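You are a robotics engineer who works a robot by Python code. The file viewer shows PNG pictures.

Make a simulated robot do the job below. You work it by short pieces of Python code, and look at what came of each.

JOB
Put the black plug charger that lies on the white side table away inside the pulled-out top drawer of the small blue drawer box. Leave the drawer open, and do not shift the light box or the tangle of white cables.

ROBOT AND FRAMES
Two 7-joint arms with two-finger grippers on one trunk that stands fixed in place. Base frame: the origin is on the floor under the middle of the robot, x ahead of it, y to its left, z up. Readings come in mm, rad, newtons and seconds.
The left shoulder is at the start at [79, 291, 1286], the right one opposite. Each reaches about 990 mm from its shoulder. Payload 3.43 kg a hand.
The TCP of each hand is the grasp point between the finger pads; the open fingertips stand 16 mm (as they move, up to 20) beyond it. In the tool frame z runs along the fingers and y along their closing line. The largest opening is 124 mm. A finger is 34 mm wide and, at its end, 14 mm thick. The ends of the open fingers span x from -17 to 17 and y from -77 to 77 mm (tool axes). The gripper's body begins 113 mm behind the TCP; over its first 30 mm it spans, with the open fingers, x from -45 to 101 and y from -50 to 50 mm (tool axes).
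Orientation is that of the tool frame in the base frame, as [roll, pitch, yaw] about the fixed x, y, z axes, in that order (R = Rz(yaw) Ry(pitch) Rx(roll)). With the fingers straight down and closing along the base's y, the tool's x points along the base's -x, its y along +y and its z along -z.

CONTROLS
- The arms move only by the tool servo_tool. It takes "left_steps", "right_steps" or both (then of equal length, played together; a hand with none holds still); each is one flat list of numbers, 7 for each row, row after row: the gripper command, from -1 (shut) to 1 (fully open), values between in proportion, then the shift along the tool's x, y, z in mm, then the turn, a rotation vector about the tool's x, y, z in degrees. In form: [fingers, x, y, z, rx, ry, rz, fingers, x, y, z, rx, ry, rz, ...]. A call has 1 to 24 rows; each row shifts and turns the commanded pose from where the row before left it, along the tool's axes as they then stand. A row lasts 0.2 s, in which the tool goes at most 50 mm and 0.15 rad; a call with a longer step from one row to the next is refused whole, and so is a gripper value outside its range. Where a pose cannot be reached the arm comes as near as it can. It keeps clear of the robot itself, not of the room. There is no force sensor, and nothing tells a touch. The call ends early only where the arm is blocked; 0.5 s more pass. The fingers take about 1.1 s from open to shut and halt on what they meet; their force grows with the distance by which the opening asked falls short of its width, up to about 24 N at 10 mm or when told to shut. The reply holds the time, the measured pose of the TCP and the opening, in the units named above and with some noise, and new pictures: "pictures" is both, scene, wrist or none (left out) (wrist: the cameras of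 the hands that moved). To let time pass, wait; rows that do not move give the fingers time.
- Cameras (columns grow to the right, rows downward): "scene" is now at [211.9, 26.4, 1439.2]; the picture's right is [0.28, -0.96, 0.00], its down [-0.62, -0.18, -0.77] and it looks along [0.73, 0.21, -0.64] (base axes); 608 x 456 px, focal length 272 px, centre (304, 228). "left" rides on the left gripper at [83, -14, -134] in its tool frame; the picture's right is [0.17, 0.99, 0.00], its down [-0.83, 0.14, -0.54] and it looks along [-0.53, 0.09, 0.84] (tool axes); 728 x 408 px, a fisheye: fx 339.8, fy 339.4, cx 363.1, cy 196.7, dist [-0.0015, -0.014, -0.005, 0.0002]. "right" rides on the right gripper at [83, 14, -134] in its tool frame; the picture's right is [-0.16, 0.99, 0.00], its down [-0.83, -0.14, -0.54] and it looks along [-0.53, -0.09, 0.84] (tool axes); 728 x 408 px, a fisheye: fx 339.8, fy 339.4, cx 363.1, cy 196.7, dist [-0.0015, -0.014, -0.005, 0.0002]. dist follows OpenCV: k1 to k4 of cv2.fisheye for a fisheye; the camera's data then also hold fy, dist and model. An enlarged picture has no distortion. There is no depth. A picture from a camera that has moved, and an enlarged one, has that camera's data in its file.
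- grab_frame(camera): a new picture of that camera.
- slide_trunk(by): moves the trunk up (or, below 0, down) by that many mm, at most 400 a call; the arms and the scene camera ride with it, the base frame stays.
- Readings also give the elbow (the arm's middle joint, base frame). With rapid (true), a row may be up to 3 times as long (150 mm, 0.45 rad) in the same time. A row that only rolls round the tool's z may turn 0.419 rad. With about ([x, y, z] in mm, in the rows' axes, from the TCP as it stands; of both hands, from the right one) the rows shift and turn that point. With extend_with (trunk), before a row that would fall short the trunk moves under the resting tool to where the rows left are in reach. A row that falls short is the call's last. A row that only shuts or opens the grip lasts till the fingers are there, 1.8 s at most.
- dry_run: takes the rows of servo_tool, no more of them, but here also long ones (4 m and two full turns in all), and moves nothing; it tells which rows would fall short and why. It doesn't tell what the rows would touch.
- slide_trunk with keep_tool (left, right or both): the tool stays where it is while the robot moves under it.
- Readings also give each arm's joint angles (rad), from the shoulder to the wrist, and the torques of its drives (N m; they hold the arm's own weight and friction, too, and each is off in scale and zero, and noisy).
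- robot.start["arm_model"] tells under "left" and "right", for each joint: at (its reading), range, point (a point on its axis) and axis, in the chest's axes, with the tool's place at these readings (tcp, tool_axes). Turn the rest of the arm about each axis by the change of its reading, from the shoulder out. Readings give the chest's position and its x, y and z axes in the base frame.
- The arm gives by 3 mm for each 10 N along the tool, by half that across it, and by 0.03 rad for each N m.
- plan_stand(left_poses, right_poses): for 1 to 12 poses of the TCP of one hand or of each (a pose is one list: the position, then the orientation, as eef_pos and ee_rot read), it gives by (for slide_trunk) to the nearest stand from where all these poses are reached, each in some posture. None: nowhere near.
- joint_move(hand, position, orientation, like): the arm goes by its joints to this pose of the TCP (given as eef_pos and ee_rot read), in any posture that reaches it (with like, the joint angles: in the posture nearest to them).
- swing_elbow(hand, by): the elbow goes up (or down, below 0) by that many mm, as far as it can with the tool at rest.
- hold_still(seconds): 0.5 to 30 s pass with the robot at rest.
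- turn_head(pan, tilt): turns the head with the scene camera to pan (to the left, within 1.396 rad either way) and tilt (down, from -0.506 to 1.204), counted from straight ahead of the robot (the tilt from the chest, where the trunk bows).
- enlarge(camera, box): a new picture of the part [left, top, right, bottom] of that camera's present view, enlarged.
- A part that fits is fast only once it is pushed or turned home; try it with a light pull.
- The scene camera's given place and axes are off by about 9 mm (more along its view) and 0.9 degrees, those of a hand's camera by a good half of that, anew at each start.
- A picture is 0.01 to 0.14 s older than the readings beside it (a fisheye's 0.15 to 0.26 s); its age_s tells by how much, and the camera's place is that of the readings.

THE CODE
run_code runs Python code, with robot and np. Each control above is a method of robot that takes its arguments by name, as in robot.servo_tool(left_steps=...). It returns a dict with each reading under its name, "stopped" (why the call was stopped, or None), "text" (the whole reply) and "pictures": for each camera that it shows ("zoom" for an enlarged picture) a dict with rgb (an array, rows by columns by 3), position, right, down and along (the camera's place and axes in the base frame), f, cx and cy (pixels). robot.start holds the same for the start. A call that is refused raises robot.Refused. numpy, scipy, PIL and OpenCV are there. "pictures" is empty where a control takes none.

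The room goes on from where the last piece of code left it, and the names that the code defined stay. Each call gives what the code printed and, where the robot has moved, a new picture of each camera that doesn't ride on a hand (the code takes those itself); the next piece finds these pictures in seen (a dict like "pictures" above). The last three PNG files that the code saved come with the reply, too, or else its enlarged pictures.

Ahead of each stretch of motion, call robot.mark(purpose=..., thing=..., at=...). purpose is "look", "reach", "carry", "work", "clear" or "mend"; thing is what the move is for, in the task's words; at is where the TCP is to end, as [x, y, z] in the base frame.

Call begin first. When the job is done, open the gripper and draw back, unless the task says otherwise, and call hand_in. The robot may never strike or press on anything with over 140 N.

Request:
begin()

```text
The code runs in /workdir/runs/start0.
clock: 0.0
left_eef_pos: [474.4, 353.6, 1161.0]
left_ee_rot: [3.139, -0.002, -3.14]
left_gripper_width: 123.8
left_joint angles: [-0.035, 2.403, 0.744, 2.075, -1.211, 0.607, 2.705]
left_joint torques: [19.65, 6.85, 7.95, -3.41, -0.12, 0.1, 0.08]
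left_elbow: [250.2, 536.9, 1533.2]
right_eef_pos: [509.2, -62.6, 1161.1]
right_ee_rot: [-3.141, 0.002, -3.141]
right_gripper_width: 124.1
right_joint angles: [2.946, 0.084, -2.185, 1.791, -0.864, 0.752, -3.011]
right_joint torques: [26.7, 3.27, 4.51, -4.96, -0.23, -0.14, -0.17]
right_elbow: [337.3, -295.8, 1574.2]
trunk travel left (down, up): [-442.0, 149.0]
chest position: [61.2, 0.6, 1295.3]
chest axes: [[0.8818, 0.0004, -0.4717], [-0.0004, 1.0, 0.0], [0.4717, 0.0002, 0.8818]]
head pan, tilt: [0.281, 0.7]
at 0 s; pictures: scene
```

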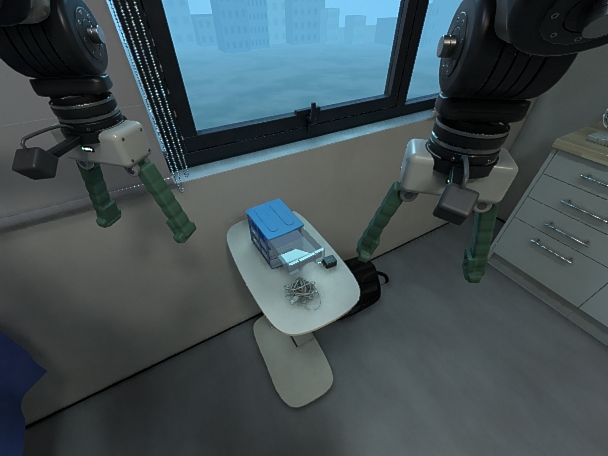

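```python
print(robot.start.keys())
print(robot.start['pictures'].keys())
for k,v in robot.start['pictures']['scene'].items():
    if k!='rgb': print(k,v)
z1=robot.enlarge(camera='scene',box=[215,180,375,340])
print(z1['text'])
z2=robot.enlarge(camera='scene',box=[265,225,355,315])
print(robot.start['arm_model'])
```

```text
dict_keys(['stopped', 'text', 'clock', 'left_eef_pos', 'left_ee_rot', 'left_gripper_width', 'left_joint angles', 'left_joint torques', 'left_elbow', 'right_eef_pos', 'right_ee_rot', 'right_gripper_width', 'right_joint angles', 'right_joint torques', 'right_elbow', 'trunk travel left (down, up)', 'chest position', 'chest axes', 'head pan, tilt', 'pictures', 'arm_model'])
dict_keys(['scene', 'right', 'left'])
position [ 211.9   26.4 1439.2]
right [ 0.2777 -0.9607  0.    ]
down [-0.6186 -0.1788 -0.7651]
along [ 0.735   0.2125 -0.6439]
f 272.2
cx 304.0
cy 228.0
age_s 0.026
2.85 times; it has an f, cx and cy of its own
{'left': {'at': [-0.03578, 2.40349, 0.74299, 2.0752, -1.21143, 0.60755, 2.70596], 'range': [[-1.15192, 2.96706], [-0.40143, 2.56563], [-2.56563, 2.56563], [0.03491, 2.51327], [-1.46608, 1.46608], [-2.00713, 2.00713], [-3.00197, 3.00197]], 'point': [[20.0, 216.1, 0.0], [20.0, 291.0, 0.0], [23.1, 368.6, 85.3], [54.3, 533.8, 298.2], [244.3, 335.1, 330.6], [312.0, 354.5, 292.1], [337.9, 354.5, 243.6]], 'axis': [[0.0, -1.0, 0.0], [0.9994, 0.0, -0.0357], [-0.0264, -0.6729, -0.7393], [0.6584, 0.5448, -0.5194], [-0.3867, -0.3472, -0.8543], [-0.3729, 0.9062, -0.1995], [-0.4717, 0.0, 0.8818]], 'slides': [False, False, False, False, False, False, False], 'tcp': [427.6, 354.5, 76.0], 'tool_axes': [[-0.8818, -0.001, -0.4717], [-0.0009, 1.0, -0.0005], [0.4717, 0.0, -0.8818]]}, 'right': {'at': [2.94594, 0.0829, -2.18568, 1.78984, -0.86464, 0.75241, -3.00999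], 'range': [[-1.15192, 2.96706], [-0.40143, 2.56563], [-2.56563, 2.56563], [0.03491, 2.51327], [-1.46608, 1.46608], [-2.00713, 2.00713], [-3.00197, 3.00197]], 'point': [[20.0, -216.0, 0.0], [20.0, -291.0, 0.0], [42.4, -300.5, 112.8], [113.1, -296.7, 374.7], [267.0, -70.2, 334.3], [342.7, -63.0, 308.4], [368.6, -63.0, 259.9]], 'axis': [[0.0, -1.0, 0.0], [0.9809, 0.0, -0.1944], [0.1937, -0.0828, 0.9776], [-0.792, 0.5748, 0.2056], [0.3149, 0.0961, 0.9442], [-0.116, 0.9913, -0.0622], [0.4725, 0.0, -0.8813]], 'slides': [False, False, False, False, False, False, False], 'tcp': [458.4, -63.0, 92.4], 'tool_axes': [[-0.8813, -0.0004, -0.4725], [-0.0004, 1.0, -0.0002], [0.4725, 0.0, -0.8813]]}}
at 0 s; pictures: 002_zoom.png, 003_zoom.png
```

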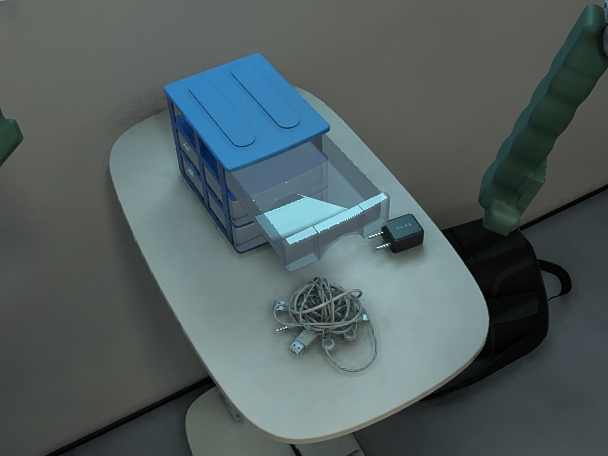

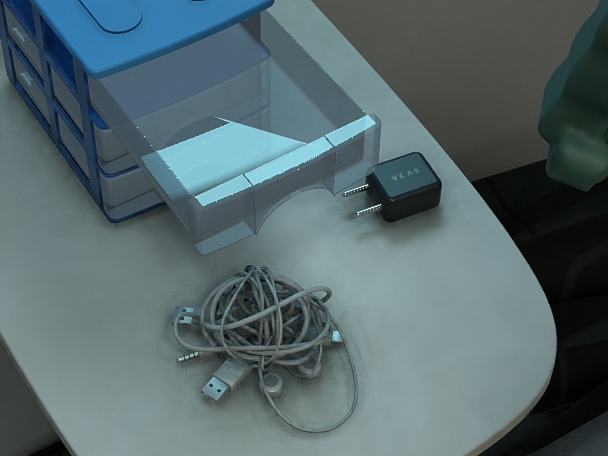

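```python
from PIL import Image
import cv2
def sv(p,name): Image.fromarray(np.asarray(p['rgb']).astype(np.uint8)).save(name)
L0=robot.grab_frame(camera='left')['pictures']['left']
R0=robot.grab_frame(camera='right')['pictures']['right']
sv(L0,'L0.png');sv(R0,'R0.png')
for p in (L0,R0):
    print({k:v for k,v in p.items() if k!='rgb'})
Z1=z1['pictures']['zoom'];Z2=z2['pictures']['zoom']
print({k:v for k,v in Z2.items() if k!='rgb'})
```

```text
{'position': array([ 390.4,  341.1, 1294.1]), 'right': array([-1.683e-01,  9.857e-01,  6.000e-04]), 'down': array([0.8303, 0.1414, 0.5391]), 'along': array([ 0.5313,  0.0913, -0.8422]), 'f': 339.8, 'cx': 363.1, 'cy': 196.7, 'fy': 339.4, 'dist': array([-0.0015, -0.014 , -0.005 ,  0.0002]), 'model': 'fisheye', 'age_s': 0.213}
{'position': array([ 426.2,  -49.8, 1293.7]), 'right': array([ 0.1665,  0.986 , -0.0011]), 'down': array([ 0.8298, -0.1395,  0.5403]), 'along': array([ 0.5325, -0.0908, -0.8415]), 'f': 339.8, 'cx': 363.1, 'cy': 196.7, 'fy': 339.4, 'dist': array([-0.0015, -0.014 , -0.005 ,  0.0002]), 'model': 'fisheye', 'age_s': 0.228}
{'position': array([ 211.9,   26.4, 1439.2]), 'right': array([ 0.2777, -0.9607,  0.    ]), 'down': array([-0.6186, -0.1788, -0.7651]), 'along': array([ 0.735 ,  0.2125, -0.6439]), 'f': 1378.9, 'cx': 273.6, 'cy': 15.2, 'age_s': 0.026}
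at 0 s; pictures: L0.png, R0.png
```

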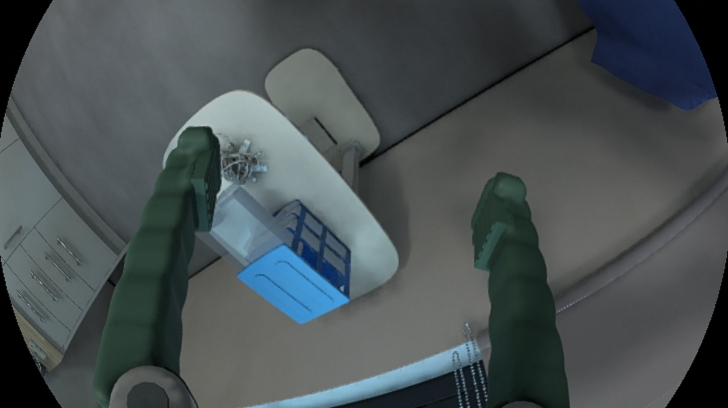

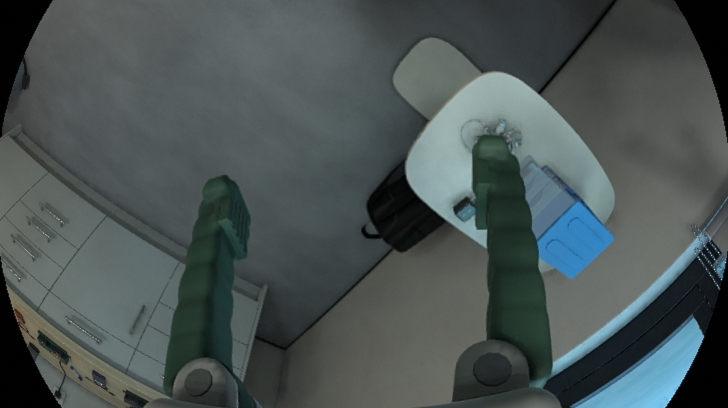

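```python
ZL=robot.enlarge(camera='left',box=[180,130,380,330])['pictures']['zoom']
ZR=robot.enlarge(camera='right',box=[440,110,620,290])['pictures']['zoom']
Z3=robot.enlarge(camera='scene',box=[235,192,345,280])['pictures']['zoom']
for p in (ZL,ZR,Z3):
    print({k:v for k,v in p.items() if k!='rgb'},p['rgb'].shape)
```

```text
{'position': array([ 390.4,  341.1, 1294.1]), 'right': array([-1.683e-01,  9.857e-01,  6.000e-04]), 'down': array([0.8303, 0.1414, 0.5391]), 'along': array([ 0.5313,  0.0913, -0.8422]), 'f': 1052.0, 'cx': 672.4, 'cy': 235.6, 'age_s': 0.213} (728, 728, 3)
{'position': array([ 426.2,  -49.8, 1293.7]), 'right': array([ 0.1665,  0.986 , -0.0011]), 'down': array([ 0.8298, -0.1395,  0.5403]), 'along': array([ 0.5325, -0.0908, -0.8415]), 'f': 958.5, 'cx': -220.6, 'cy': 350.8, 'age_s': 0.228} (728, 728, 3)
{'position': array([ 211.9,   26.4, 1439.2]), 'right': array([ 0.2777, -0.9607,  0.    ]), 'down': array([-0.6186, -0.1788, -0.7651]), 'along': array([ 0.735 ,  0.2125, -0.6439]), 'f': 1410.3, 'cx': 376.5, 'cy': 186.5, 'age_s': 0.026} (456, 608, 3)
at 0 s; pictures: 006_zoom.png, 007_zoom.png, 008_zoom.png
```

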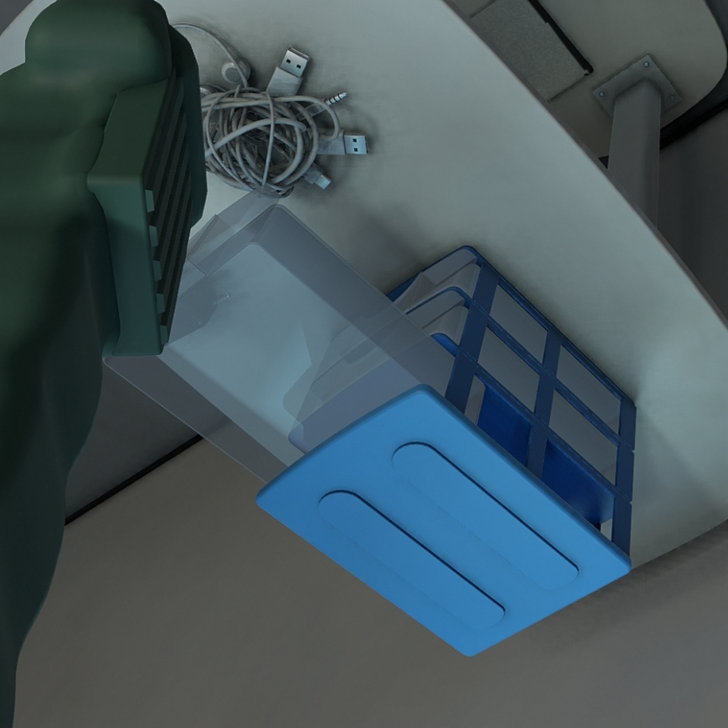

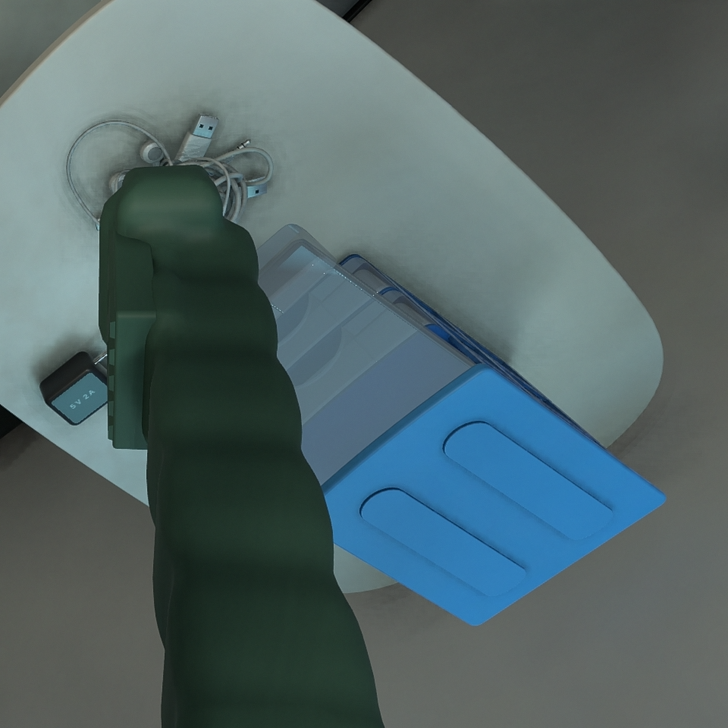

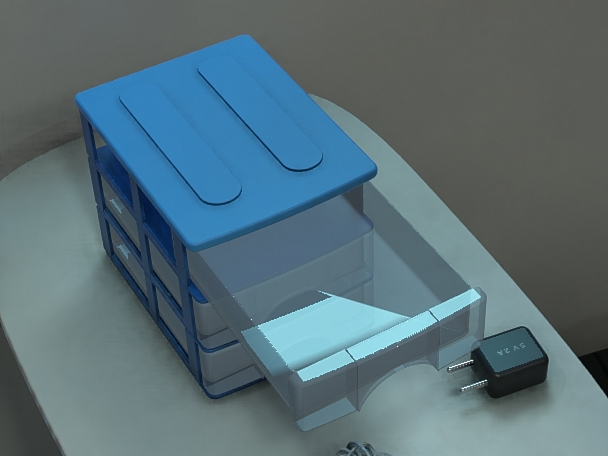

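```python
def ray(p,u,v):
    if p.get('model')=='fisheye':
        K=np.array([[p['f'],0,p['cx']],[0,p['fy'],p['cy']],[0,0,1.]])
        x,y=cv2.fisheye.undistortPoints(np.array([[[u,v]]],float),K,np.array(p['dist'],float))[0,0]
    else:
        x,y=(u-p['cx'])/p['f'],(v-p['cy'])/p['f']
    d=x*np.array(p['right'])+y*np.array(p['down'])+np.array(p['along'])
    return np.array(p['position'],float),d/np.linalg.norm(d)
def tri(*obs):
    A=np.zeros((3,3));b=np.zeros(3);rs=[ray(*o) for o in obs]
    for o,d in rs:
        M=np.eye(3)-np.outer(d,d);A+=M;b+=M@o
    X=np.linalg.solve(A,b)
    return X.round(1),[round(float(np.linalg.norm(np.cross(X-o,d))),1) for o,d in rs]
def onz(p,u,v,z):
    o,d=ray(p,u,v);return (o+d*(z-o[2])/d[2]).round(1)
def proj(p,X):
    X=np.array(X,float)-p['position'];c=np.array([X@p['right'],X@p['down'],X@p['along']])
    if p.get('model')=='fisheye':
        r=np.hypot(c[0],c[1]);th=np.arctan2(r,c[2]);k=p['dist'];td=th*(1+k[0]*th**2+k[1]*th**4+k[2]*th**6+k[3]*th**8)
        return np.array([p['cx']+p['f']*td*c[0]/r,p['cy']+p['fy']*td*c[1]/r])
    return np.array([p['cx']+p['f']*c[0]/c[2],p['cy']+p['f']*c[1]/c[2]])
print('FL',tri((Z3,192,249),(ZL,424,385),(ZR,480,364)))
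print('FR',tri((Z3,378,170),(ZL,256,500)))
print('BR',tri((Z3,247,34),(ZL,470,657),(ZR,475,627)))
print('BL',tri((Z3,75,95),(ZL,632,567),(ZR,667,498)))
print('FLbot',tri((Z3,210,397),(ZL,468,246),(ZR,350,255)))
print('usb',tri((Z2,211,395),(ZL,298,52),(ZR,208,117)))
print('jack',tri((Z2,178,360),(ZL,346,94),(ZR,249,142)))
print('charger text',tri((Z2,404,175),(ZR,82,399)))
print('drawer FR top',tri((Z3,483,289),(ZL,104,360)))
print('drawer FL top',tri((Z3,293,378),(ZL,277,205),(ZR,297,243)))
```

```text
FL (array([763.1, 280.4, 877.7]), [17.7, 5.3, 13.9])
FR (array([819.2, 201.2, 919.1]), [0.6, 0.6])
BR (array([970.2, 319.7, 885.1]), [20.1, 6.4, 16.4])
BL (array([879.2, 407.7, 879.6]), [19.3, 6.9, 14.5])
FLbot (array([767. , 280.8, 743.1]), [19.0, 4.7, 14.9])
usb (array([653.3, 178.2, 748.7]), [15.0, 3.9, 12.2])
jack (array([674.3, 204.7, 746.2]), [15.5, 3.8, 12.4])
charger text (array([901.9, 119.2, 691.5]), [13.6, 13.6])
drawer FR top (array([759. , 124.5, 898.4]), [1.9, 1.9])
drawer FL top (array([692.9, 196. , 851. ]), [24.0, 7.0, 19.3])
at 0 s; pictures: none, as the robot has not moved
```

```python
print('FL',tri((ZL,424,385),(ZR,480,364)),tri((Z3,192,249),(ZL,424,385)),tri((Z3,192,249),(ZR,480,364)))
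print('BR',tri((ZL,470,657),(ZR,475,627)),tri((Z3,247,34),(ZL,470,657)))
print('BL',tri((ZL,632,567),(ZR,667,498)),tri((Z3,75,95),(ZL,632,567)))
print('FLbot',tri((ZL,468,246),(ZR,350,255)),tri((Z3,210,397),(ZL,468,246)))
print('usb',tri((ZL,298,52),(ZR,208,117)),tri((Z2,211,395),(ZL,298,52)))
S0=robot.start['pictures']['scene']
im=Image.fromarray(S0['rgb']).resize((1216,912),Image.LANCZOS); im.save('S0.png')
for h in ('left','right'):
    P=np.array(robot.start[h+'_eef_pos'])
    for s in (-1,1):
        print(h,s,proj(S0,P+[0,s*69,-16])*2)
```

```text
FL (array([770.9, 273.4, 866.5]), [3.2, 3.2]) (array([730.1, 281.3, 916.2]), [0.2, 0.2]) (array([828.3, 328.4, 803.8]), [10.1, 10.1])
BR (array([982.6, 312.9, 873.1]), [5.9, 5.9]) (array([915.6, 316.8, 928.8]), [1.4, 1.4])
BL (array([888.2, 402.1, 869.1]), [4.8, 4.8]) (array([824.5, 394.3, 929.7]), [0.6, 0.6])
FLbot (array([776. , 274. , 726.3]), [2.1, 2.1]) (array([733.2, 281.9, 791.9]), [0.4, 0.4])
usb (array([658.2, 171. , 733.6]), [0.6, 0.6]) (array([635.1, 185.5, 782.4]), [0.8, 0.8])
left -1 [389.91585792 476.59833299]
left 1 [248.92943588 446.51296859]
right -1 [948.84067514 556.87239088]
right 1 [745.26677666 516.26450079]
at 0 s; pictures: S0.png
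```

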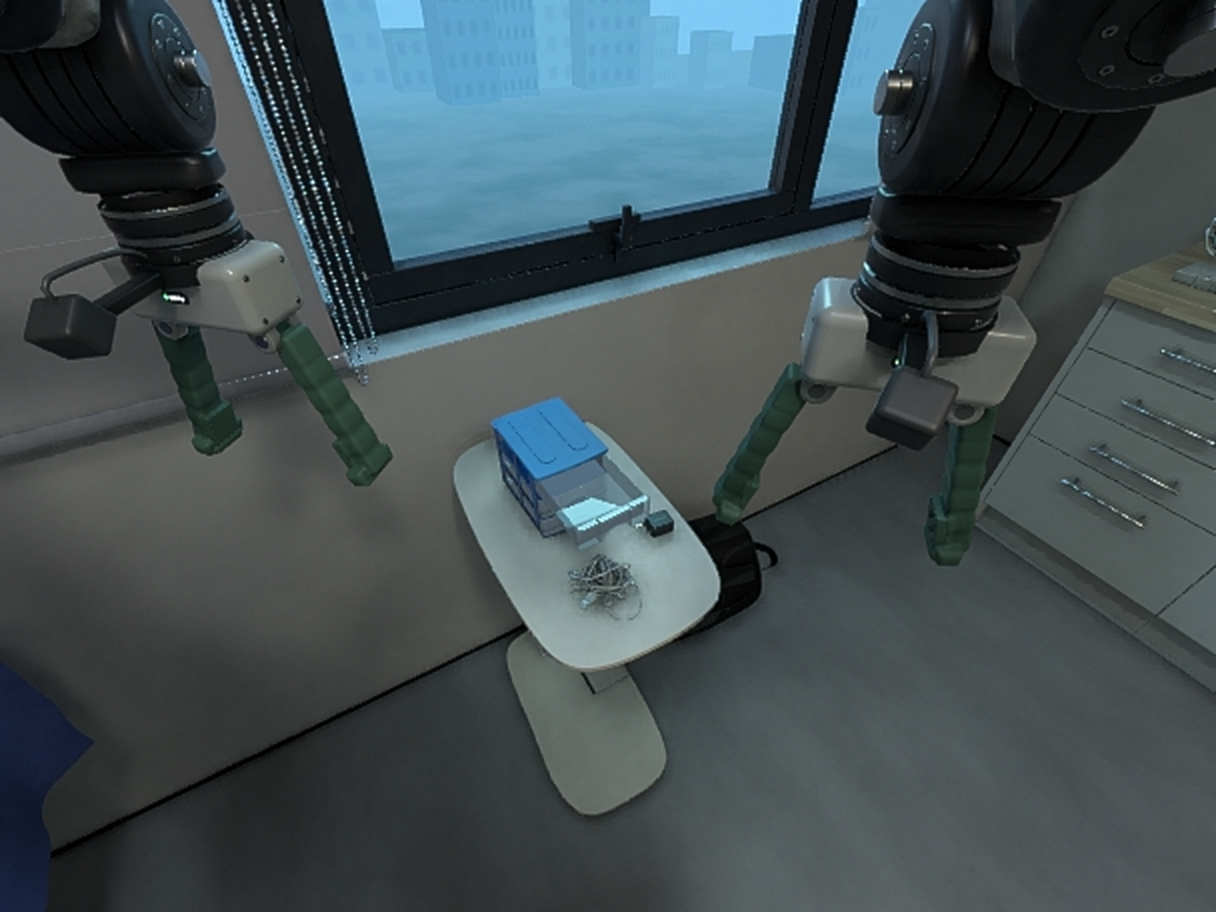

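```python
A1=robot.enlarge(camera='scene',box=[240,310,360,420])['pictures']['zoom']
A2=robot.enlarge(camera='left',box=[250,35,400,185])['pictures']['zoom']
A3=robot.enlarge(camera='right',box=[350,25,520,260])['pictures']['zoom']
```

```text
at 0 s; pictures: 009_zoom.png, 010_zoom.png, 011_zoom.png
```

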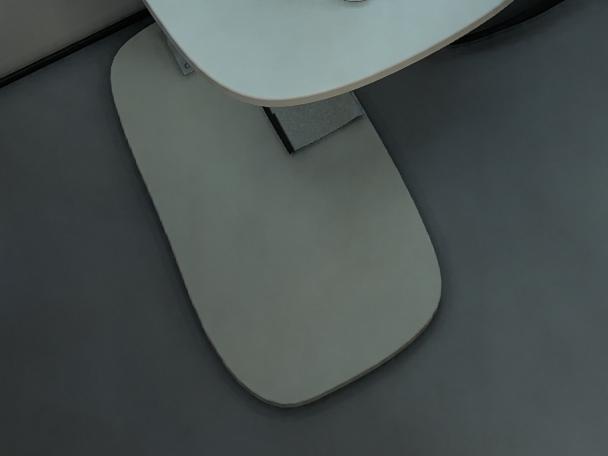

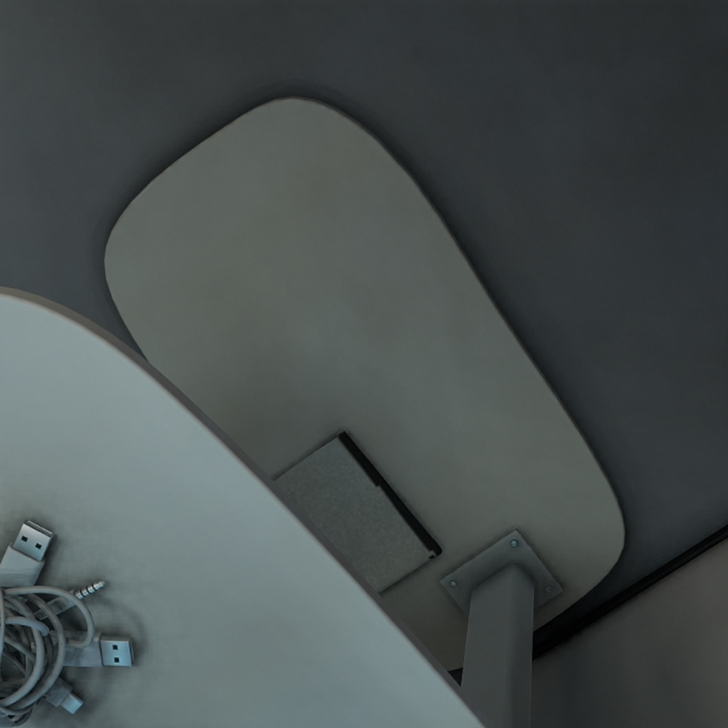

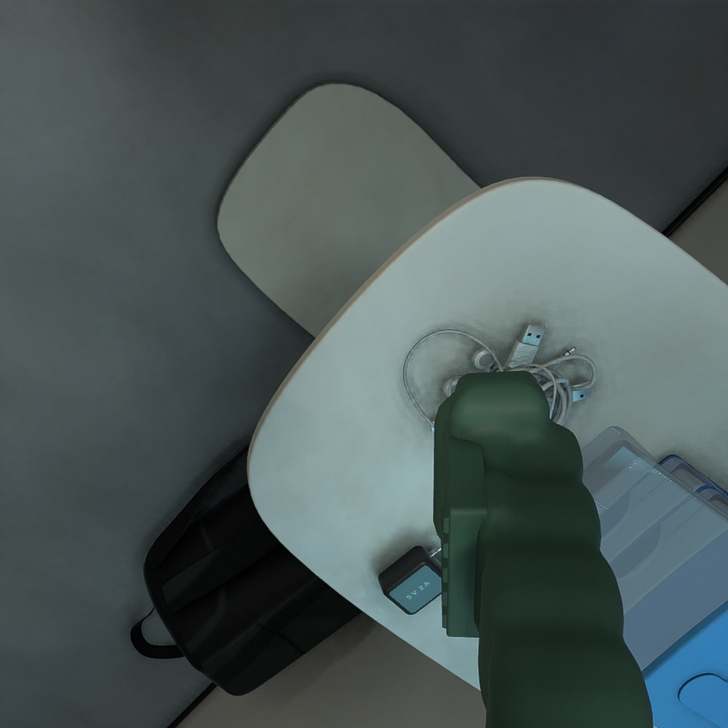

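```python
B1=robot.enlarge(camera='scene',box=[488,150,608,290])['pictures']['zoom']
B2=robot.enlarge(camera='left',box=[0,210,130,350])['pictures']['zoom']
B3=robot.enlarge(camera='right',box=[0,180,160,350])['pictures']['zoom']
```

```text
at 0 s; pictures: 012_zoom.png, 013_zoom.png, 014_zoom.png
```

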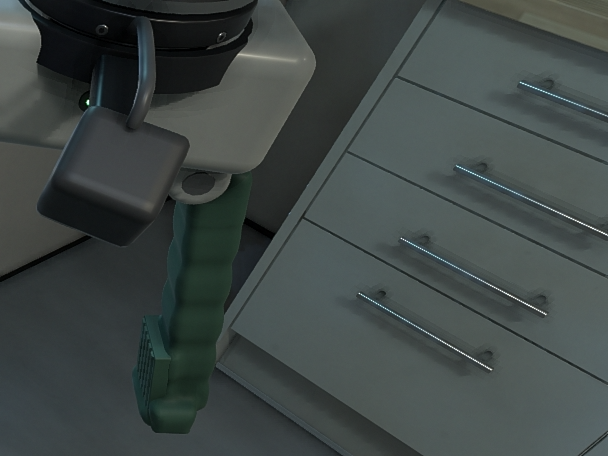

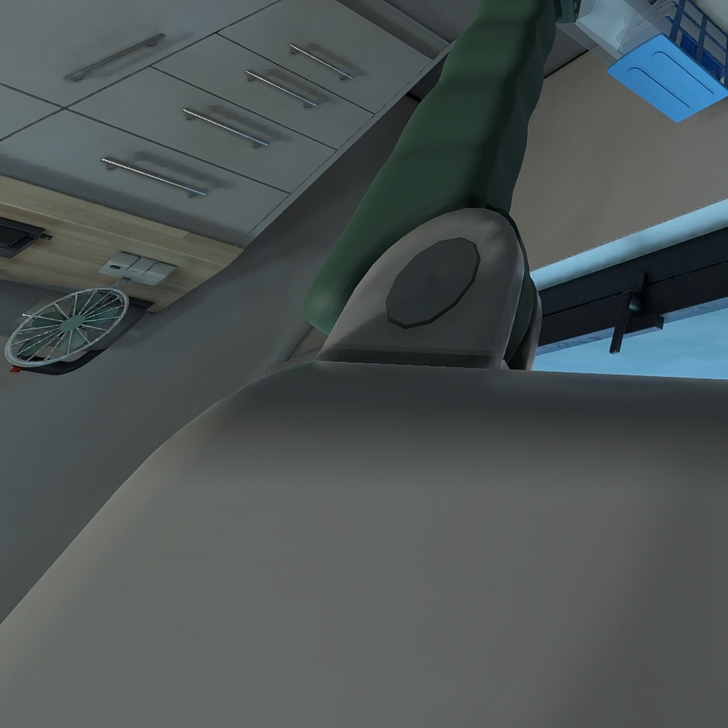

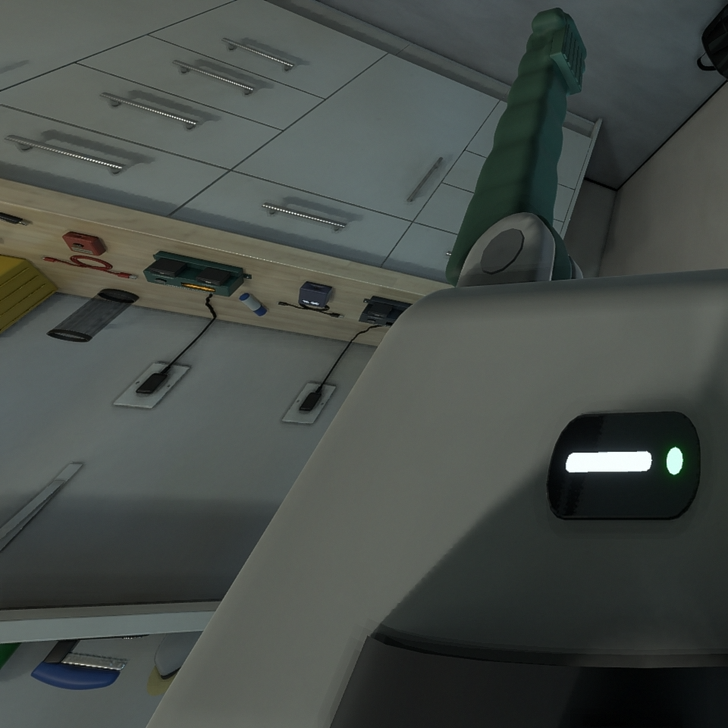

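```python
from scipy.optimize import least_squares
from scipy.spatial.transform import Rotation as Rot
def camof(p):
    pos=np.array(p['position'])
    if abs(pos[0]-211.9)<1: return 0
    return 1 if pos[1]>200 else 2
pts={
'FL':[(Z3,192,249),(ZL,424,385),(ZR,480,364)],
'FR':[(Z3,378,170),(ZL,256,500)],
'BR':[(Z3,247,34),(ZL,470,657),(ZR,475,627)],
'BL':[(Z3,75,95),(ZL,632,567),(ZR,667,498)],
'FLb':[(Z3,210,397),(ZL,468,246),(ZR,350,255)],
'usb':[(Z2,211,395),(ZL,298,52),(ZR,208,117)],
'jack':[(Z2,178,360),(ZL,346,94),(ZR,249,142)],
'txt':[(Z2,404,175),(ZR,82,399)],
'dFR':[(Z3,483,289),(ZL,104,360)],
'h4a':[(B1,359,294),(B2,353,77)],'h4b':[(B1,492,369),(B2,290,45)],
'h3a':[(B1,401,238),(B2,319,106)],'h3b':[(B1,547,314),(B2,246,71)],
'h2a':[(B1,455,166),(B2,269,146)],'h1a':[(B1,519,82),(B2,207,194)],
'l4':[(B1,231,329),(B2,433,59),(B3,591,138)],
'wh':[(S0,313.5,103),(B2,615,352)],
'book':[(A1,292,152),(A2,343,433)],
'bolt':[(A1,187,67),(A2,514,543)],
}
names=list(pts)
def corr(p,c):
    q=dict(p);Rm=Rot.from_rotvec(c[3:]).as_matrix()
    q['position']=np.array(p['position'])+c[:3]
    for k in('right','down','along'): q[k]=Rm@np.array(p[k])
    return q
X0=np.array([tri(*pts[n])[0] for n in names])
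PL=np.array(robot.start['left_eef_pos']);PR=np.array(robot.start['right_eef_pos'])
fing=[(PL+[0,-69,-16],(372/2,470/2)),(PL+[0,69,-16],(215/2,443/2)),(PR+[0,-69,-16],(947/2,555/2)),(PR+[0,69,-16],(727/2,515/2))]
def res(x):
    C=x[:18].reshape(3,6);X=x[18:].reshape(-1,3);r=[]
    for i,(sp,sr) in enumerate([(6,.011),(3.5,.006),(3.5,.006)]):
        r+=list(C[i,:3]/sp)+list(C[i,3:]/sr)
    for n,Xi in zip(names,X):
        for p,u,v in pts[n]:
            q=corr(p,C[camof(p)])
            r+=list((proj(q,Xi)-[u,v])/2.0)
    zs=[X[names.index(n)][2] for n in('FL','FR','BR','BL')]
    r+=list((np.array(zs)-np.mean(zs))/1.5)
    r+=list((X[names.index('FL')][:2]-X[names.index('FLb')][:2])/4)
    r+=[(X[names.index('txt')][2]-X[names.index('FLb')][2]-25)/8]
    r+=[(X[names.index('bolt')][2]-25)/20]
    for P,uv in fing: r+=list((proj(corr(S0,C[0]),P)-uv)/3)
    return np.array(r)
sol=least_squares(res,np.r_[np.zeros(18),X0.ravel()],x_scale='jac',loss='soft_l1')
C=sol.x[:18].reshape(3,6);X=sol.x[18:].reshape(-1,3)
np.set_printoptions(suppress=True,precision=3,linewidth=150)
print(C[:,:3],np.degrees(C[:,3:]),sol.cost)
for n,Xi in zip(names,X): print(n,Xi.round(1),[ (proj(corr(p,C[camof(p)]),Xi)-[u,v]).round(1).tolist() for p,u,v in pts[n]])
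for P,uv in fing: print(proj(corr(S0,C[0]),P)-uv)
```

```text
[[ 8.463 -4.787 -1.573]
 [ 5.455 -0.448 -9.665]
 [-2.481  4.607  4.993]] [[-0.346  0.862 -0.963]
 [-0.152  0.078  0.371]
 [ 0.261 -0.08   0.114]] 17.840786309248955
FL [762.  277.1 877. ] [[0.7, 0.0], [-0.7, 0.0], [1.8, 0.6]]
FR [857.3 191.9 879. ] [[0.5, -1.6], [0.4, -1.5]]
BR [972.2 316.7 879.4] [[0.2, -0.9], [0.7, -1.6], [-0.4, 0.5]]
BL [875.5 401.8 879.6] [[-0.6, 0.4], [0.5, 0.4], [-0.9, -0.0]]
FLb [766.4 277.5 741.4] [[2.2, 0.7], [0.1, -0.2], [1.8, -0.2]]
usb [654.7 176.6 744.4] [[-1.4, 0.9], [-0.6, 1.8], [-0.6, -0.3]]
jack [675.1 202.8 742.9] [[-0.2, -1.1], [0.1, -0.1], [-0.7, -0.7]]
txt [835.6  98.3 765.1] [[0.2, -0.1], [0.2, -0.2]]
dFR [788.6 111.3 861.6] [[-0.2, 1.1], [-0.2, 0.9]]
h4a [1628.1 -926.1  382.2] [[-0.0, 0.2], [-0.0, 0.3]]
h4b [ 1480.8 -1062.3   389.5] [[0.0, -0.1], [0.0, -0.2]]
h3a [1636.  -930.5  503.7] [[0.0, -0.1], [0.0, -0.3]]
h3b [ 1476.6 -1060.7   514.5] [[-0.0, 0.1], [-0.0, 0.2]]
h2a [1622.1 -920.1  656.4] [[0.0, -0.6], [-0.0, -1.2]]
h1a [1621.  -920.3  800.8] [[0.0, 0.1], [0.0, 0.1]]
l4 [1758.6 -851.7  144.5] [[-0.3, 0.6], [-0.0, 0.0], [-0.5, 2.2]]
wh [1276.3  270.8 1121.9] [[-0.2, -0.6], [-0.1, -0.2]]
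book [858.6 230.6  24.2] [[-0.7, 1.1], [-0.4, 0.9]]
bolt [936.2 399.8  22.8] [[0.1, -0.4], [0.0, -0.3]]
[-1.308  2.241]
[4.737 0.945]
[-6.537 -2.417]
[ 1.637 -1.868]
at 0 s; pictures: none, as the robot has not moved
```

```python
cz=lambda p:corr(p,C[camof(p)])
Z4=robot.enlarge(camera='scene',box=[308,245,348,275])['pictures']['zoom']
Z5=robot.enlarge(camera='scene',box=[266,225,336,278])['pictures']['zoom']
Z6=robot.enlarge(camera='right',box=[445,188,485,228])['pictures']['zoom']
```

```text
at 0 s; pictures: 015_zoom.png, 016_zoom.png, 017_zoom.png
```

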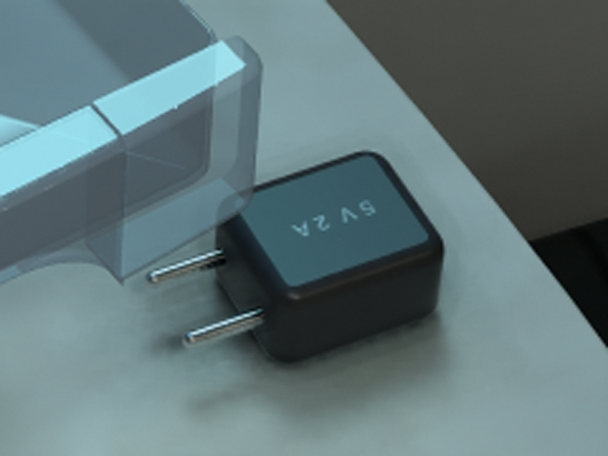

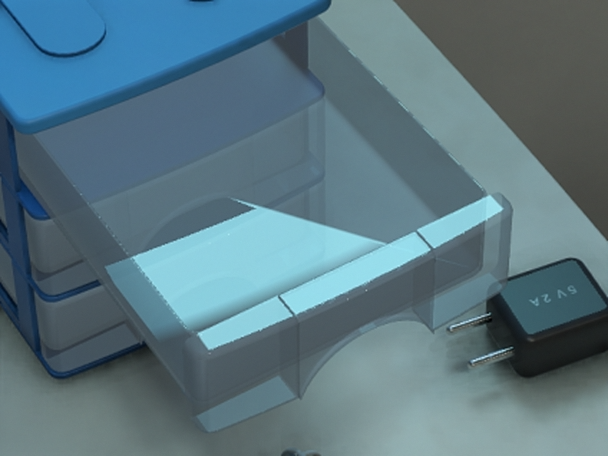

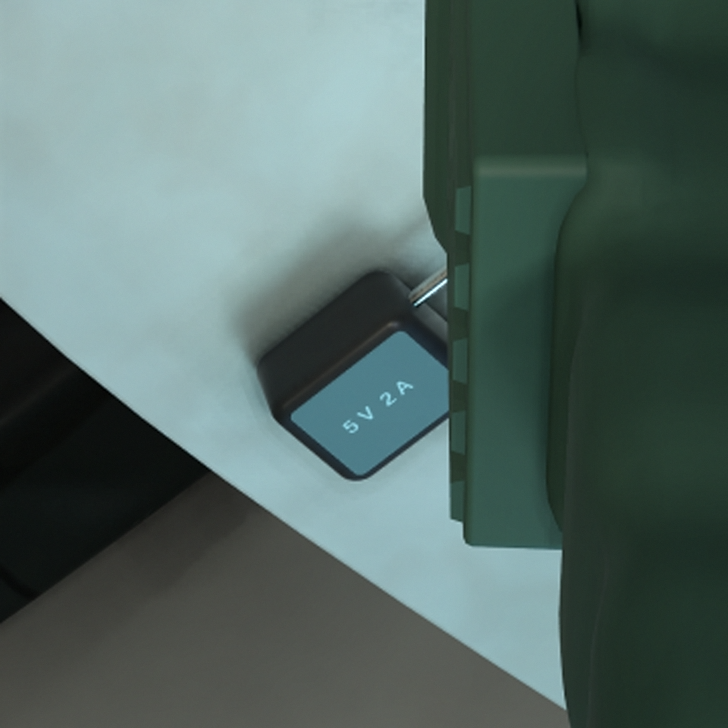

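```python
z4,z5,z6=cz(Z4),cz(Z5),cz(Z6)
print('label corners')
for a,b in [((288,290),(401,327)),((433,238),(287,414)),((370,152),(358,479))]:
    print(tri((z4,*a),(z6,*b)))
print('label 4th',onz(z4,230,198,765))
print('near bottom',tri((z4,281,363),(z6,381,268)),tri((z4,438,308),(z6,256,362)))
print('prong base',tri((z4,262,317),(z6,413,298)))
for uv in [(186,341),(262,317),(148,276),(222,258)]: print('prong',onz(z4,*uv,753))
for uv in [(288,290),(433,238),(370,152),(230,198)]: print('lab',onz(z4,*uv,765))
FRp=np.array([857.3,191.9]);ax=np.array([113.5+114.9,124.7+124.8]);ax/=np.linalg.norm(ax);rt=np.array([ax[1],-ax[0]])
Fc=(np.array([762.,277.1])+FRp)/2
loc=lambda P:np.array([(P[:2]-Fc)@ax,(P[:2]-Fc)@rt,P[2]]).round(1)
print(ax,rt,Fc)
for n,uv in [('frontR out',(503,209)),('frontR in',(490,195)),('frontL out',(209,350)),('frontL in',(197,333)),('rimR',(345,47)),('rimL',(95,215)),('rimL2',(35,137))]:
    P=onz(z5,*uv,862);print(n,P,loc(P))
zl=cz(ZL)
for a,b in [((209,350),(262,205)),((197,333),(277,205)),((208,432),(250,195))]:
    P=tri((z5,*a),(zl,*b));print(P,loc(P[0]))
for z in (815,820,825):print(loc(onz(z5,208,432,z)),loc(onz(z5,507,290,z)))
```

```text
label corners
(array([812. , 103.2, 766.9]), [0.1, 0.1])
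(array([828.3,  75. , 773.7]), [0.4, 0.4])
(array([856.9,  93.7, 766.1]), [0.3, 0.3])
label 4th [836.5 121.1 765. ]
near bottom (array([804.9, 102.5, 751.5]), [0.2, 0.2]) (array([825.2,  71.9, 755.4]), [0.3, 0.3])
prong base (array([809.1, 108. , 759.9]), [0.0, 0.0])
prong [804.  123.3 753. ]
prong [815.1 108.8 753. ]
prong [820.1 135.4 753. ]
prong [829.5 120.8 753. ]
lab [813.6 103.4 765. ]
lab [836.6  76.  765. ]
lab [858.3  94.  765. ]
lab [836.5 121.1 765. ]
[0.675 0.738] [ 0.738 -0.675] [809.65 234.5 ]
frontR out [782.6 111.3 862. ] [-109.1   63.2  862. ]
frontR in [788.1 117.  862. ] [-101.2   63.4  862. ]
frontL out [695.2 189.7 862. ] [-110.3  -54.2  862. ]
frontL in [701.1 195.6 862. ] [-102.   -53.8  862. ]
rimR [849.5 185.2 862. ] [ -9.5  62.7 862. ]
rimL [743.  245.6 862. ] [-36.8 -56.7 862. ]
rimL2 [773.9 279.1 862. ] [  8.8 -56.5 862. ]
(array([689.1, 190.9, 858.4]), [7.2, 7.2]) [-113.6  -59.5  858.4]
(array([690.8, 196.9, 859.1]), [10.1, 10.1]) [-108.   -62.3  859.1]
(array([680.7, 184.7, 844.7]), [3.6, 3.6]) [-123.8  -61.5  844.7]
[-105.3  -53.5  815. ] [-106.6   69.7  815. ]
[-108.9  -55.3  820. ] [-110.2   66.8  820. ]
[-112.6  -57.2  825. ] [-113.8   64.   825. ]
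at 0 s; pictures: none, as the robot has not moved
```

```python
def Rtool(th,lean=0,leandir=0):
    # th: heading of tool x (deg). lean: fingers point toward heading leandir by this angle
    t=np.radians(th);x=np.array([np.cos(t),np.sin(t),0]);z=np.array([0,0,-1.]);y=np.cross(z,x)
    R=np.c_[x,y,z]
    d=np.radians(leandir);axis=np.cross(z,[np.cos(d),np.sin(d),0])
    return Rot.from_rotvec(axis*np.radians(lean)).as_matrix()@R
def eul(R): return Rot.from_matrix(R).as_euler('xyz').tolist()
def pose(P,R): return [float(v) for v in P]+eul(R)
G=np.array([836,98.6,760.]);D=np.r_[Fc-55*ax+3*rt,842]
print(D)
for h in('left','right'):
    for tg,tp in[(129.3,47.5),(129.3,227.5),(309.3,227.5),(309.3,47.5)]:
        ps=[pose(G,Rtool(tg)),pose(G+[0,0,150],Rtool(tg)),pose(D+[0,0,70],Rtool(tp)),pose(D,Rtool(tp))]
        r=robot.plan_stand(**{h+'_poses':ps})
        print(h,tg,tp,r['text'])
```

```text
[774.725 191.906 842.   ]
left 129.3 47.5 by: None
left 129.3 227.5 by: None
left 309.3 227.5 by: None
left 309.3 47.5 by: None
right 129.3 47.5 by: None
right 129.3 227.5 by: None
right 309.3 227.5 by: None
right 309.3 47.5 by: None
at 0 s; pictures: scene
```

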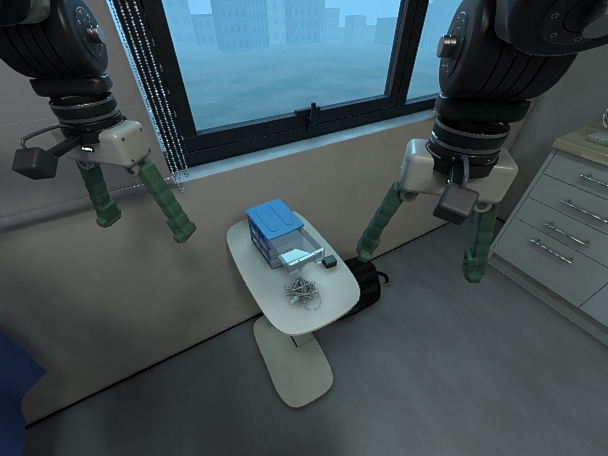

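```python
for h in('left','right'):
    for lean in (0,10,20,30,40):
        out=[]
        for ld in (-50.7,-15,15,39.3):
            r=robot.plan_stand(**{h+'_poses':[pose(G,Rtool(129.3,lean,ld))]})
            out.append((ld,r.get('by')))
            if lean==0: break
        print(h,'G',lean,out)
    for lean in (0,10,20,30):
        r=robot.plan_stand(**{h+'_poses':[pose(D,Rtool(227.5,lean,47.5))]})
        r2=robot.plan_stand(**{h+'_poses':[pose(D,Rtool(47.5,lean,47.5))]})
        print(h,'D',lean,r['text'],r2['text'])
```

```text
left G 0 [(-50.7, None)]
left G 10 [(-50.7, -300.0), (-15, -400.0), (15, None), (39.3, None)]
left G 20 [(-50.7, -400.0), (-15, -400.0), (15, -400.0), (39.3, -300.0)]
left G 30 [(-50.7, -400.0), (-15, -300.0), (15, -400.0), (39.3, -300.0)]
left G 40 [(-50.7, -300.0), (-15, -300.0), (15, -300.0), (39.3, -300.0)]
left D 0 by: -300.0 by: -300.0
left D 10 by: -200.0 by: -300.0
left D 20 by: -300.0 by: -300.0
left D 30 by: -300.0 by: -300.0
right G 0 [(-50.7, None)]
right G 10 [(-50.7, None), (-15, None), (15, None), (39.3, None)]
right G 20 [(-50.7, None), (-15, None), (15, None), (39.3, None)]
right G 30 [(-50.7, None), (-15, None), (15, None), (39.3, -400.0)]
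right G 40 [(-50.7, None), (-15, None), (15, -200.0), (39.3, -400.0)]
right D 0 by: None by: None
right D 10 by: None by: None
right D 20 by: None by: None
right D 30 by: None by: None
at 0 s; pictures: scene
```

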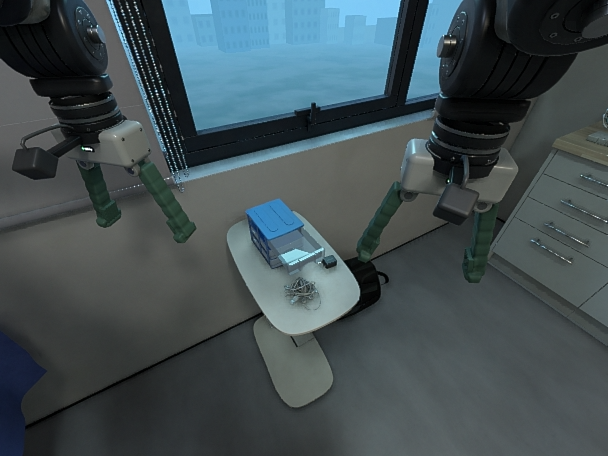

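```python
import time
t=time.time()
for th in (129.3,309.3):
    for ld in (-50.7,-15,39.3):
        out=[]
        for lean in (2,4,6,8,10,13,16):
            r=robot.plan_stand(left_poses=[pose(G+[0,0,2],Rtool(th,lean,ld))])
            out.append((lean,r.get('by')))
        print(th,ld,out)
print(time.time()-t)
s0=cz(S0)
print('table outline',[onz(s0,u/2,v/2,740)[:2].tolist() for u,v in [(590,667),(550,652),(500,583),(455,490),(470,450),(650,470),(718,570),(700,622),(650,650)]])
```

```text
129.3 -50.7 [(2, None), (4, -300.0), (6, -300.0), (8, -300.0), (10, -300.0), (13, -400.0), (16, -400.0)]
129.3 -15 [(2, None), (4, None), (6, None), (8, -300.0), (10, -300.0), (13, -400.0), (16, -400.0)]
129.3 39.3 [(2, None), (4, None), (6, None), (8, None), (10, None), (13, None), (16, None)]
309.3 -50.7 [(2, None), (4, -300.0), (6, -300.0), (8, -300.0), (10, -300.0), (13, -400.0), (16, -400.0)]
309.3 -15 [(2, None), (4, -300.0), (6, -300.0), (8, -300.0), (10, -300.0), (13, -400.0), (16, -400.0)]
309.3 39.3 [(2, None), (4, None), (6, -300.0), (8, -300.0), (10, -300.0), (13, -300.0), (16, -300.0)]
7.737331867218018
table outline [[569.4, 140.1], [575.9, 199.7], [663.7, 312.7], [830.6, 474.4], [940.6, 498.2], [977.0, 142.8], [776.7, -8.4], [676.9, 6.2], [615.0, 67.0]]
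at 0 s; pictures: scene
```

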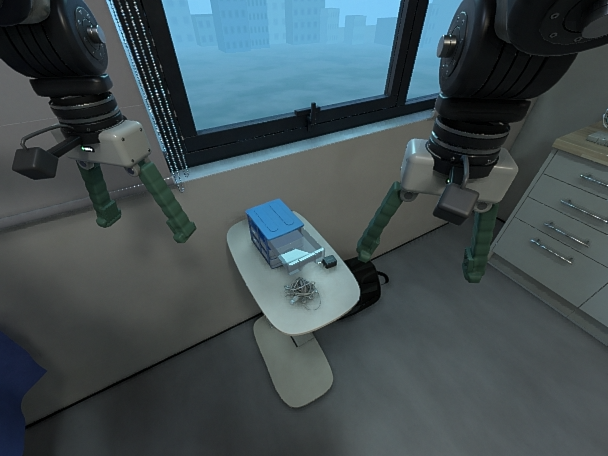

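```python
def cur(r,h='left'):
    return np.array(r[h+'_eef_pos'],float),Rot.from_euler('xyz',r[h+'_ee_rot']).as_matrix()
def rows_from(P0,R0,poses):
    out=[];P,R=np.array(P0,float),R0
    for g,P1,R1 in poses:
        out+=[float(g)]+(R.T@(np.array(P1)-P)).tolist()+np.degrees(Rot.from_matrix(R.T@R1).as_rotvec()).tolist()
        P,R=np.array(P1,float),R1
    return out
P0,Rr0=cur(robot.start)
Rg=Rtool(129.3,5,-50.7)
for tgt in (G+[0,0,2],G+[0,0,160]):
    r=robot.dry_run(left_steps=rows_from(P0,Rr0,[(0,tgt,Rg)]))
    print(r['text'])
for ps in ([pose(G+[0,0,2],Rg),pose(G+[0,0,160],Rg)],[pose(G+[0,0,2],Rg),pose(G+[-20,20,160],Rg),pose(D,Rtool(227.5,5,47.5)),pose(D+[0,0,80],Rtool(227.5,5,47.5))],
          [pose(G+[0,0,2],Rtool(129.3,7,-50.7)),pose(G+[0,0,160],Rtool(129.3,7,-50.7)),pose(D,Rtool(47.5,7,227.5)),pose(D+[0,0,80],Rtool(47.5,7,227.5))]):
    print(robot.plan_stand(left_poses=ps)['text'])
```

```text
left hand would fall short: row 1 (row 1: joint 2, 5 at its end (1 is at the shoulder); short by 373.0 mm and 0.559 rad; the last pose is in reach with the trunk moved by -200.0 mm; with extend_with the robot looks for a place from which the rows are in reach)
left hand would fall short: row 1 (row 1: joint 2, 5 at its end (1 is at the shoulder); short by 329.0 mm and 0.576 rad; the last pose is in reach with the trunk moved by -150.0 mm; with extend_with the robot looks for a place from which the rows are in reach)
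by: None
by: None
by: None
at 0 s; pictures: scene
```

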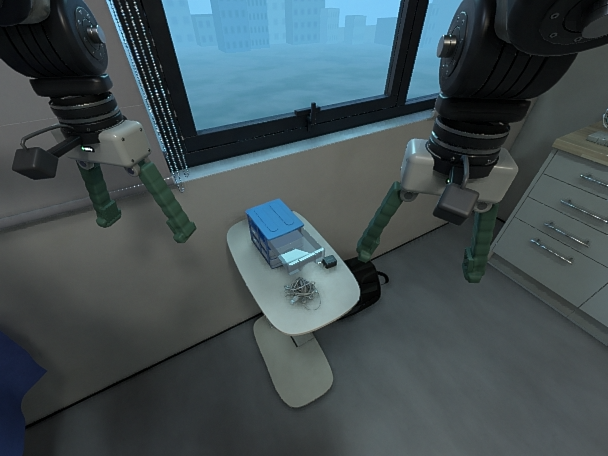

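```python
AM=robot.start['arm_model']
def fk(q,ch,h='left',full=False):
    m=AM[h];R=np.eye(3);t=np.zeros(3);J=[];A=[]
    for i in range(7):
        p=np.array(m['point'][i]);a=np.array(m['axis'][i]);a=a/np.linalg.norm(a)
        J.append(R@p+t);A.append(R@a)
        Ri=Rot.from_rotvec(a*(q[i]-m['at'][i])).as_matrix()
        t=R@(p-Ri@p)+t;R=R@Ri
    P=R@np.array(m['tcp'])+t;Rt=R@np.array(m['tool_axes']).T
    cp,cR=ch
    if full: return cp+cR@P,cR@Rt,np.array([cp+cR@j for j in J]),np.array([cR@a for a in A])
    return cp+cR@P,cR@Rt
def chest(r): return np.array(r['chest position'],float),np.array(r['chest axes'],float).T
ch0=chest(robot.start)
q0=np.array(robot.start['left_joint angles'])
o=fk(q0,ch0,full=True);print(o[0],o[1],o[2])
rng=np.array(AM['left']['range'])
def ik(P,R,ch,qs,w=0.0,qref=None):
    qref=qs if qref is None else qref
    def f(q):
        p,r=fk(q,ch);return np.r_[p-P,300*Rot.from_matrix(r@R.T).as_rotvec(),w*(q-qref)]
    s=least_squares(f,np.clip(qs,rng[:,0]+.011,rng[:,1]-.011),bounds=(rng[:,0]+.01,rng[:,1]-.01))
    return s.x,np.linalg.norm(s.fun[:6])
rs=np.random.default_rng(0)
for dz in(-200,-300):
  ch=(ch0[0]+[0,0,dz],ch0[1])
  for th in(129.3,309.3):
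    best=[]
    for k in range(12):
        q,e=ik(G,Rtool(th,5,-50.7),ch,rs.uniform(rng[:,0],rng[:,1]))
        best.append((e,q))
    best.sort(key=lambda x:x[0])
    for e,q in best[:4]: print(dz,th,round(e,1),q.round(2),fk(q,ch,full=True)[2][3].round())
```

```text
[ 474.414  354.985 1161.181] [[-1.     0.     0.002]
 [ 0.     1.    -0.001]
 [-0.002 -0.001 -1.   ]] [[  78.75   216.708 1285.866]
 [  78.72   291.608 1285.866]
 [ 121.581  369.268 1359.622]
 [ 249.266  534.61  1532.695]
 [ 432.217  335.895 1472.101]
 [ 473.869  355.216 1406.266]
 [ 473.952  355.164 1351.282]]
-200 129.3 20.2 [ 1.86 -0.23  0.01  0.17  0.   -1.44 -0.66] [ 452.  203. 1044.]
-200 129.3 20.2 [ 1.86 -0.23  0.01  0.17  0.   -1.44 -0.66] [ 452.  203. 1044.]
-200 129.3 43.3 [ 2.14 -0.21 -2.56  0.37 -0.86  0.9   1.68] [ 453.  196. 1087.]
-200 129.3 43.3 [ 2.14 -0.21 -2.56  0.37 -0.86  0.9   1.68] [ 453.  196. 1087.]
-200 309.3 20.3 [ 1.86 -0.23  0.01  0.17  0.   -1.44  2.48] [ 452.  203. 1044.]
-200 309.3 20.3 [ 1.86 -0.23  0.01  0.17  0.   -1.44  2.48] [ 452.  203. 1044.]
-200 309.3 20.3 [ 1.86 -0.23  0.01  0.17  0.   -1.44  2.48] [ 452.  203. 1044.]
-200 309.3 20.3 [ 1.86 -0.23  0.01  0.17  0.   -1.44  2.48] [ 452.  203. 1044.]
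-300 129.3 45.3 [ 2.3  -0.2  -2.56  0.44 -0.93  0.99  1.66] [ 448.  198. 1048.]
-300 129.3 45.3 [ 2.3  -0.2  -2.56  0.44 -0.93  0.99  1.66] [ 448.  198. 1048.]
-300 129.3 53.9 [ 2.28 -0.25  2.56  0.38  1.14  0.82 -2.76] [ 453.  214. 1041.]
-300 129.3 97.2 [ 2.47 -0.39  2.56  0.92  0.88  0.57  2.99] [ 422.  161. 1104.]
-300 309.3 16.9 [ 2.   -0.24  0.04  0.17  0.   -1.58  2.49] [454. 203. 995.]
-300 309.3 16.9 [ 2.   -0.24  0.04  0.17  0.   -1.58  2.49] [454. 203. 995.]
-300 309.3 16.9 [ 2.   -0.24  0.04  0.17  0.   -1.58  2.49] [454. 203. 995.]
-300 309.3 45.3 [ 2.3  -0.2  -2.56  0.44 -0.93  0.99 -1.48] [ 448.  198. 1048.]
at 0 s; pictures: none, as the robot has not moved
```

```python
Rh=Rtool(309.3,14,-50.7)
H=np.array([826,104,1215.])
sols=[]
for k in range(14):
    q,e=ik(H,Rh,ch0,rs.uniform(rng[:,0],rng[:,1]) if k else np.array([1.86,-.23,0,.4,0,-1.44,2.48]),w=0.02)
    if e<1: print(round(e,1),q.round(2),fk(q,ch0,full=True)[2][3].round());sols.append(q)
qh=sols[0]
for s in np.linspace(0,1,11):
    o=fk(q0+(qh-q0)*s,ch0,full=True);print(round(s,1),o[0].round(),o[1][:,2].round(2),o[2][3].round())
print('baseboard',[loc(onz(s0,u/2,v/2,0)) for u,v in[(52,860),(510,640),(760,512),(895,452)]])
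print('sill',[ (z,loc(onz(s0,350/2,368/2,z)),loc(onz(s0,865/2,232/2,z))) for z in(1000,1050)])
```

```text
0.0 [ 2.2  -0.21  0.18  0.19  0.   -1.7   2.47] [ 448.  217. 1370.]
0.0 [ 2.21 -0.21  0.19  0.17 -0.02 -1.7   2.49] [ 448.  219. 1373.]
0.0 [ 2.2  -0.21  0.18  0.19 -0.01 -1.7   2.48] [ 448.  218. 1370.]
0.0 [ 2.21 -0.21  0.18  0.18  0.02 -1.7   2.46] [ 448.  217. 1372.]
0.0 [ 2.21 -0.21  0.18  0.18  0.02 -1.7   2.46] [ 448.  217. 1372.]
0.0 [ 2.21 -0.21  0.18  0.18  0.02 -1.7   2.46] [ 448.  217. 1372.]
0.0 [ 2.21 -0.21  0.18  0.17  0.02 -1.7   2.45] [ 447.  217. 1373.]
0.0 [ 2.21 -0.21  0.19  0.17 -0.02 -1.7   2.49] [ 448.  219. 1372.]
0.0 [ 2.21 -0.21  0.18  0.18  0.02 -1.7   2.46] [ 448.  217. 1371.]
0.0 [ 2.21 -0.21  0.18  0.17  0.02 -1.7   2.46] [ 447.  217. 1373.]
0.0 [ 474.  355. 1161.] [ 0. -0. -1.] [ 249.  535. 1533.]
0.1 [ 592.  433. 1283.] [ 0.53 -0.16 -0.83] [ 169.  604. 1493.]
0.2 [ 639.  578. 1410.] [ 0.88 -0.1  -0.46] [ 115.  652. 1419.]
0.3 [ 625.  756. 1467.] [ 0.98  0.14 -0.12] [ 100.  675. 1325.]
0.4 [ 602.  908. 1418.] [ 0.91  0.42 -0.01] [ 128.  671. 1235.]
0.5 [ 626.  977. 1290.] [ 0.81  0.57 -0.15] [ 193.  641. 1167.]
0.6 [ 714.  929. 1152.] [ 0.75  0.52 -0.41] [ 280.  586. 1137.]
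0.7 [ 828.  770. 1072.] [ 0.71  0.28 -0.64] [ 367.  510. 1152.]
0.8 [ 907.  542. 1074.] [ 0.6  -0.01 -0.8 ] [ 434.  419. 1206.]
0.9 [ 908.  303. 1136.] [ 0.39 -0.2  -0.9 ] [ 464.  319. 1285.]
1.0 [ 826.  104. 1215.] [ 0.15 -0.19 -0.97] [ 448.  217. 1370.]
baseboard [array([  356., -1138.,     0.]), array([305.6, -78.8,   0. ]), array([288.5, 894.7,   0. ]), array([ 238.6, 1596.2,    0. ])]
sill [(1000, array([ 246.9, -240.8, 1000. ]), array([ 222.3,  911.9, 1000. ])), (1050, array([ 155.2, -246.6, 1050. ]), array([ 133.4,  774.5, 1050. ]))]
at 0 s; pictures: none, as the robot has not moved
```

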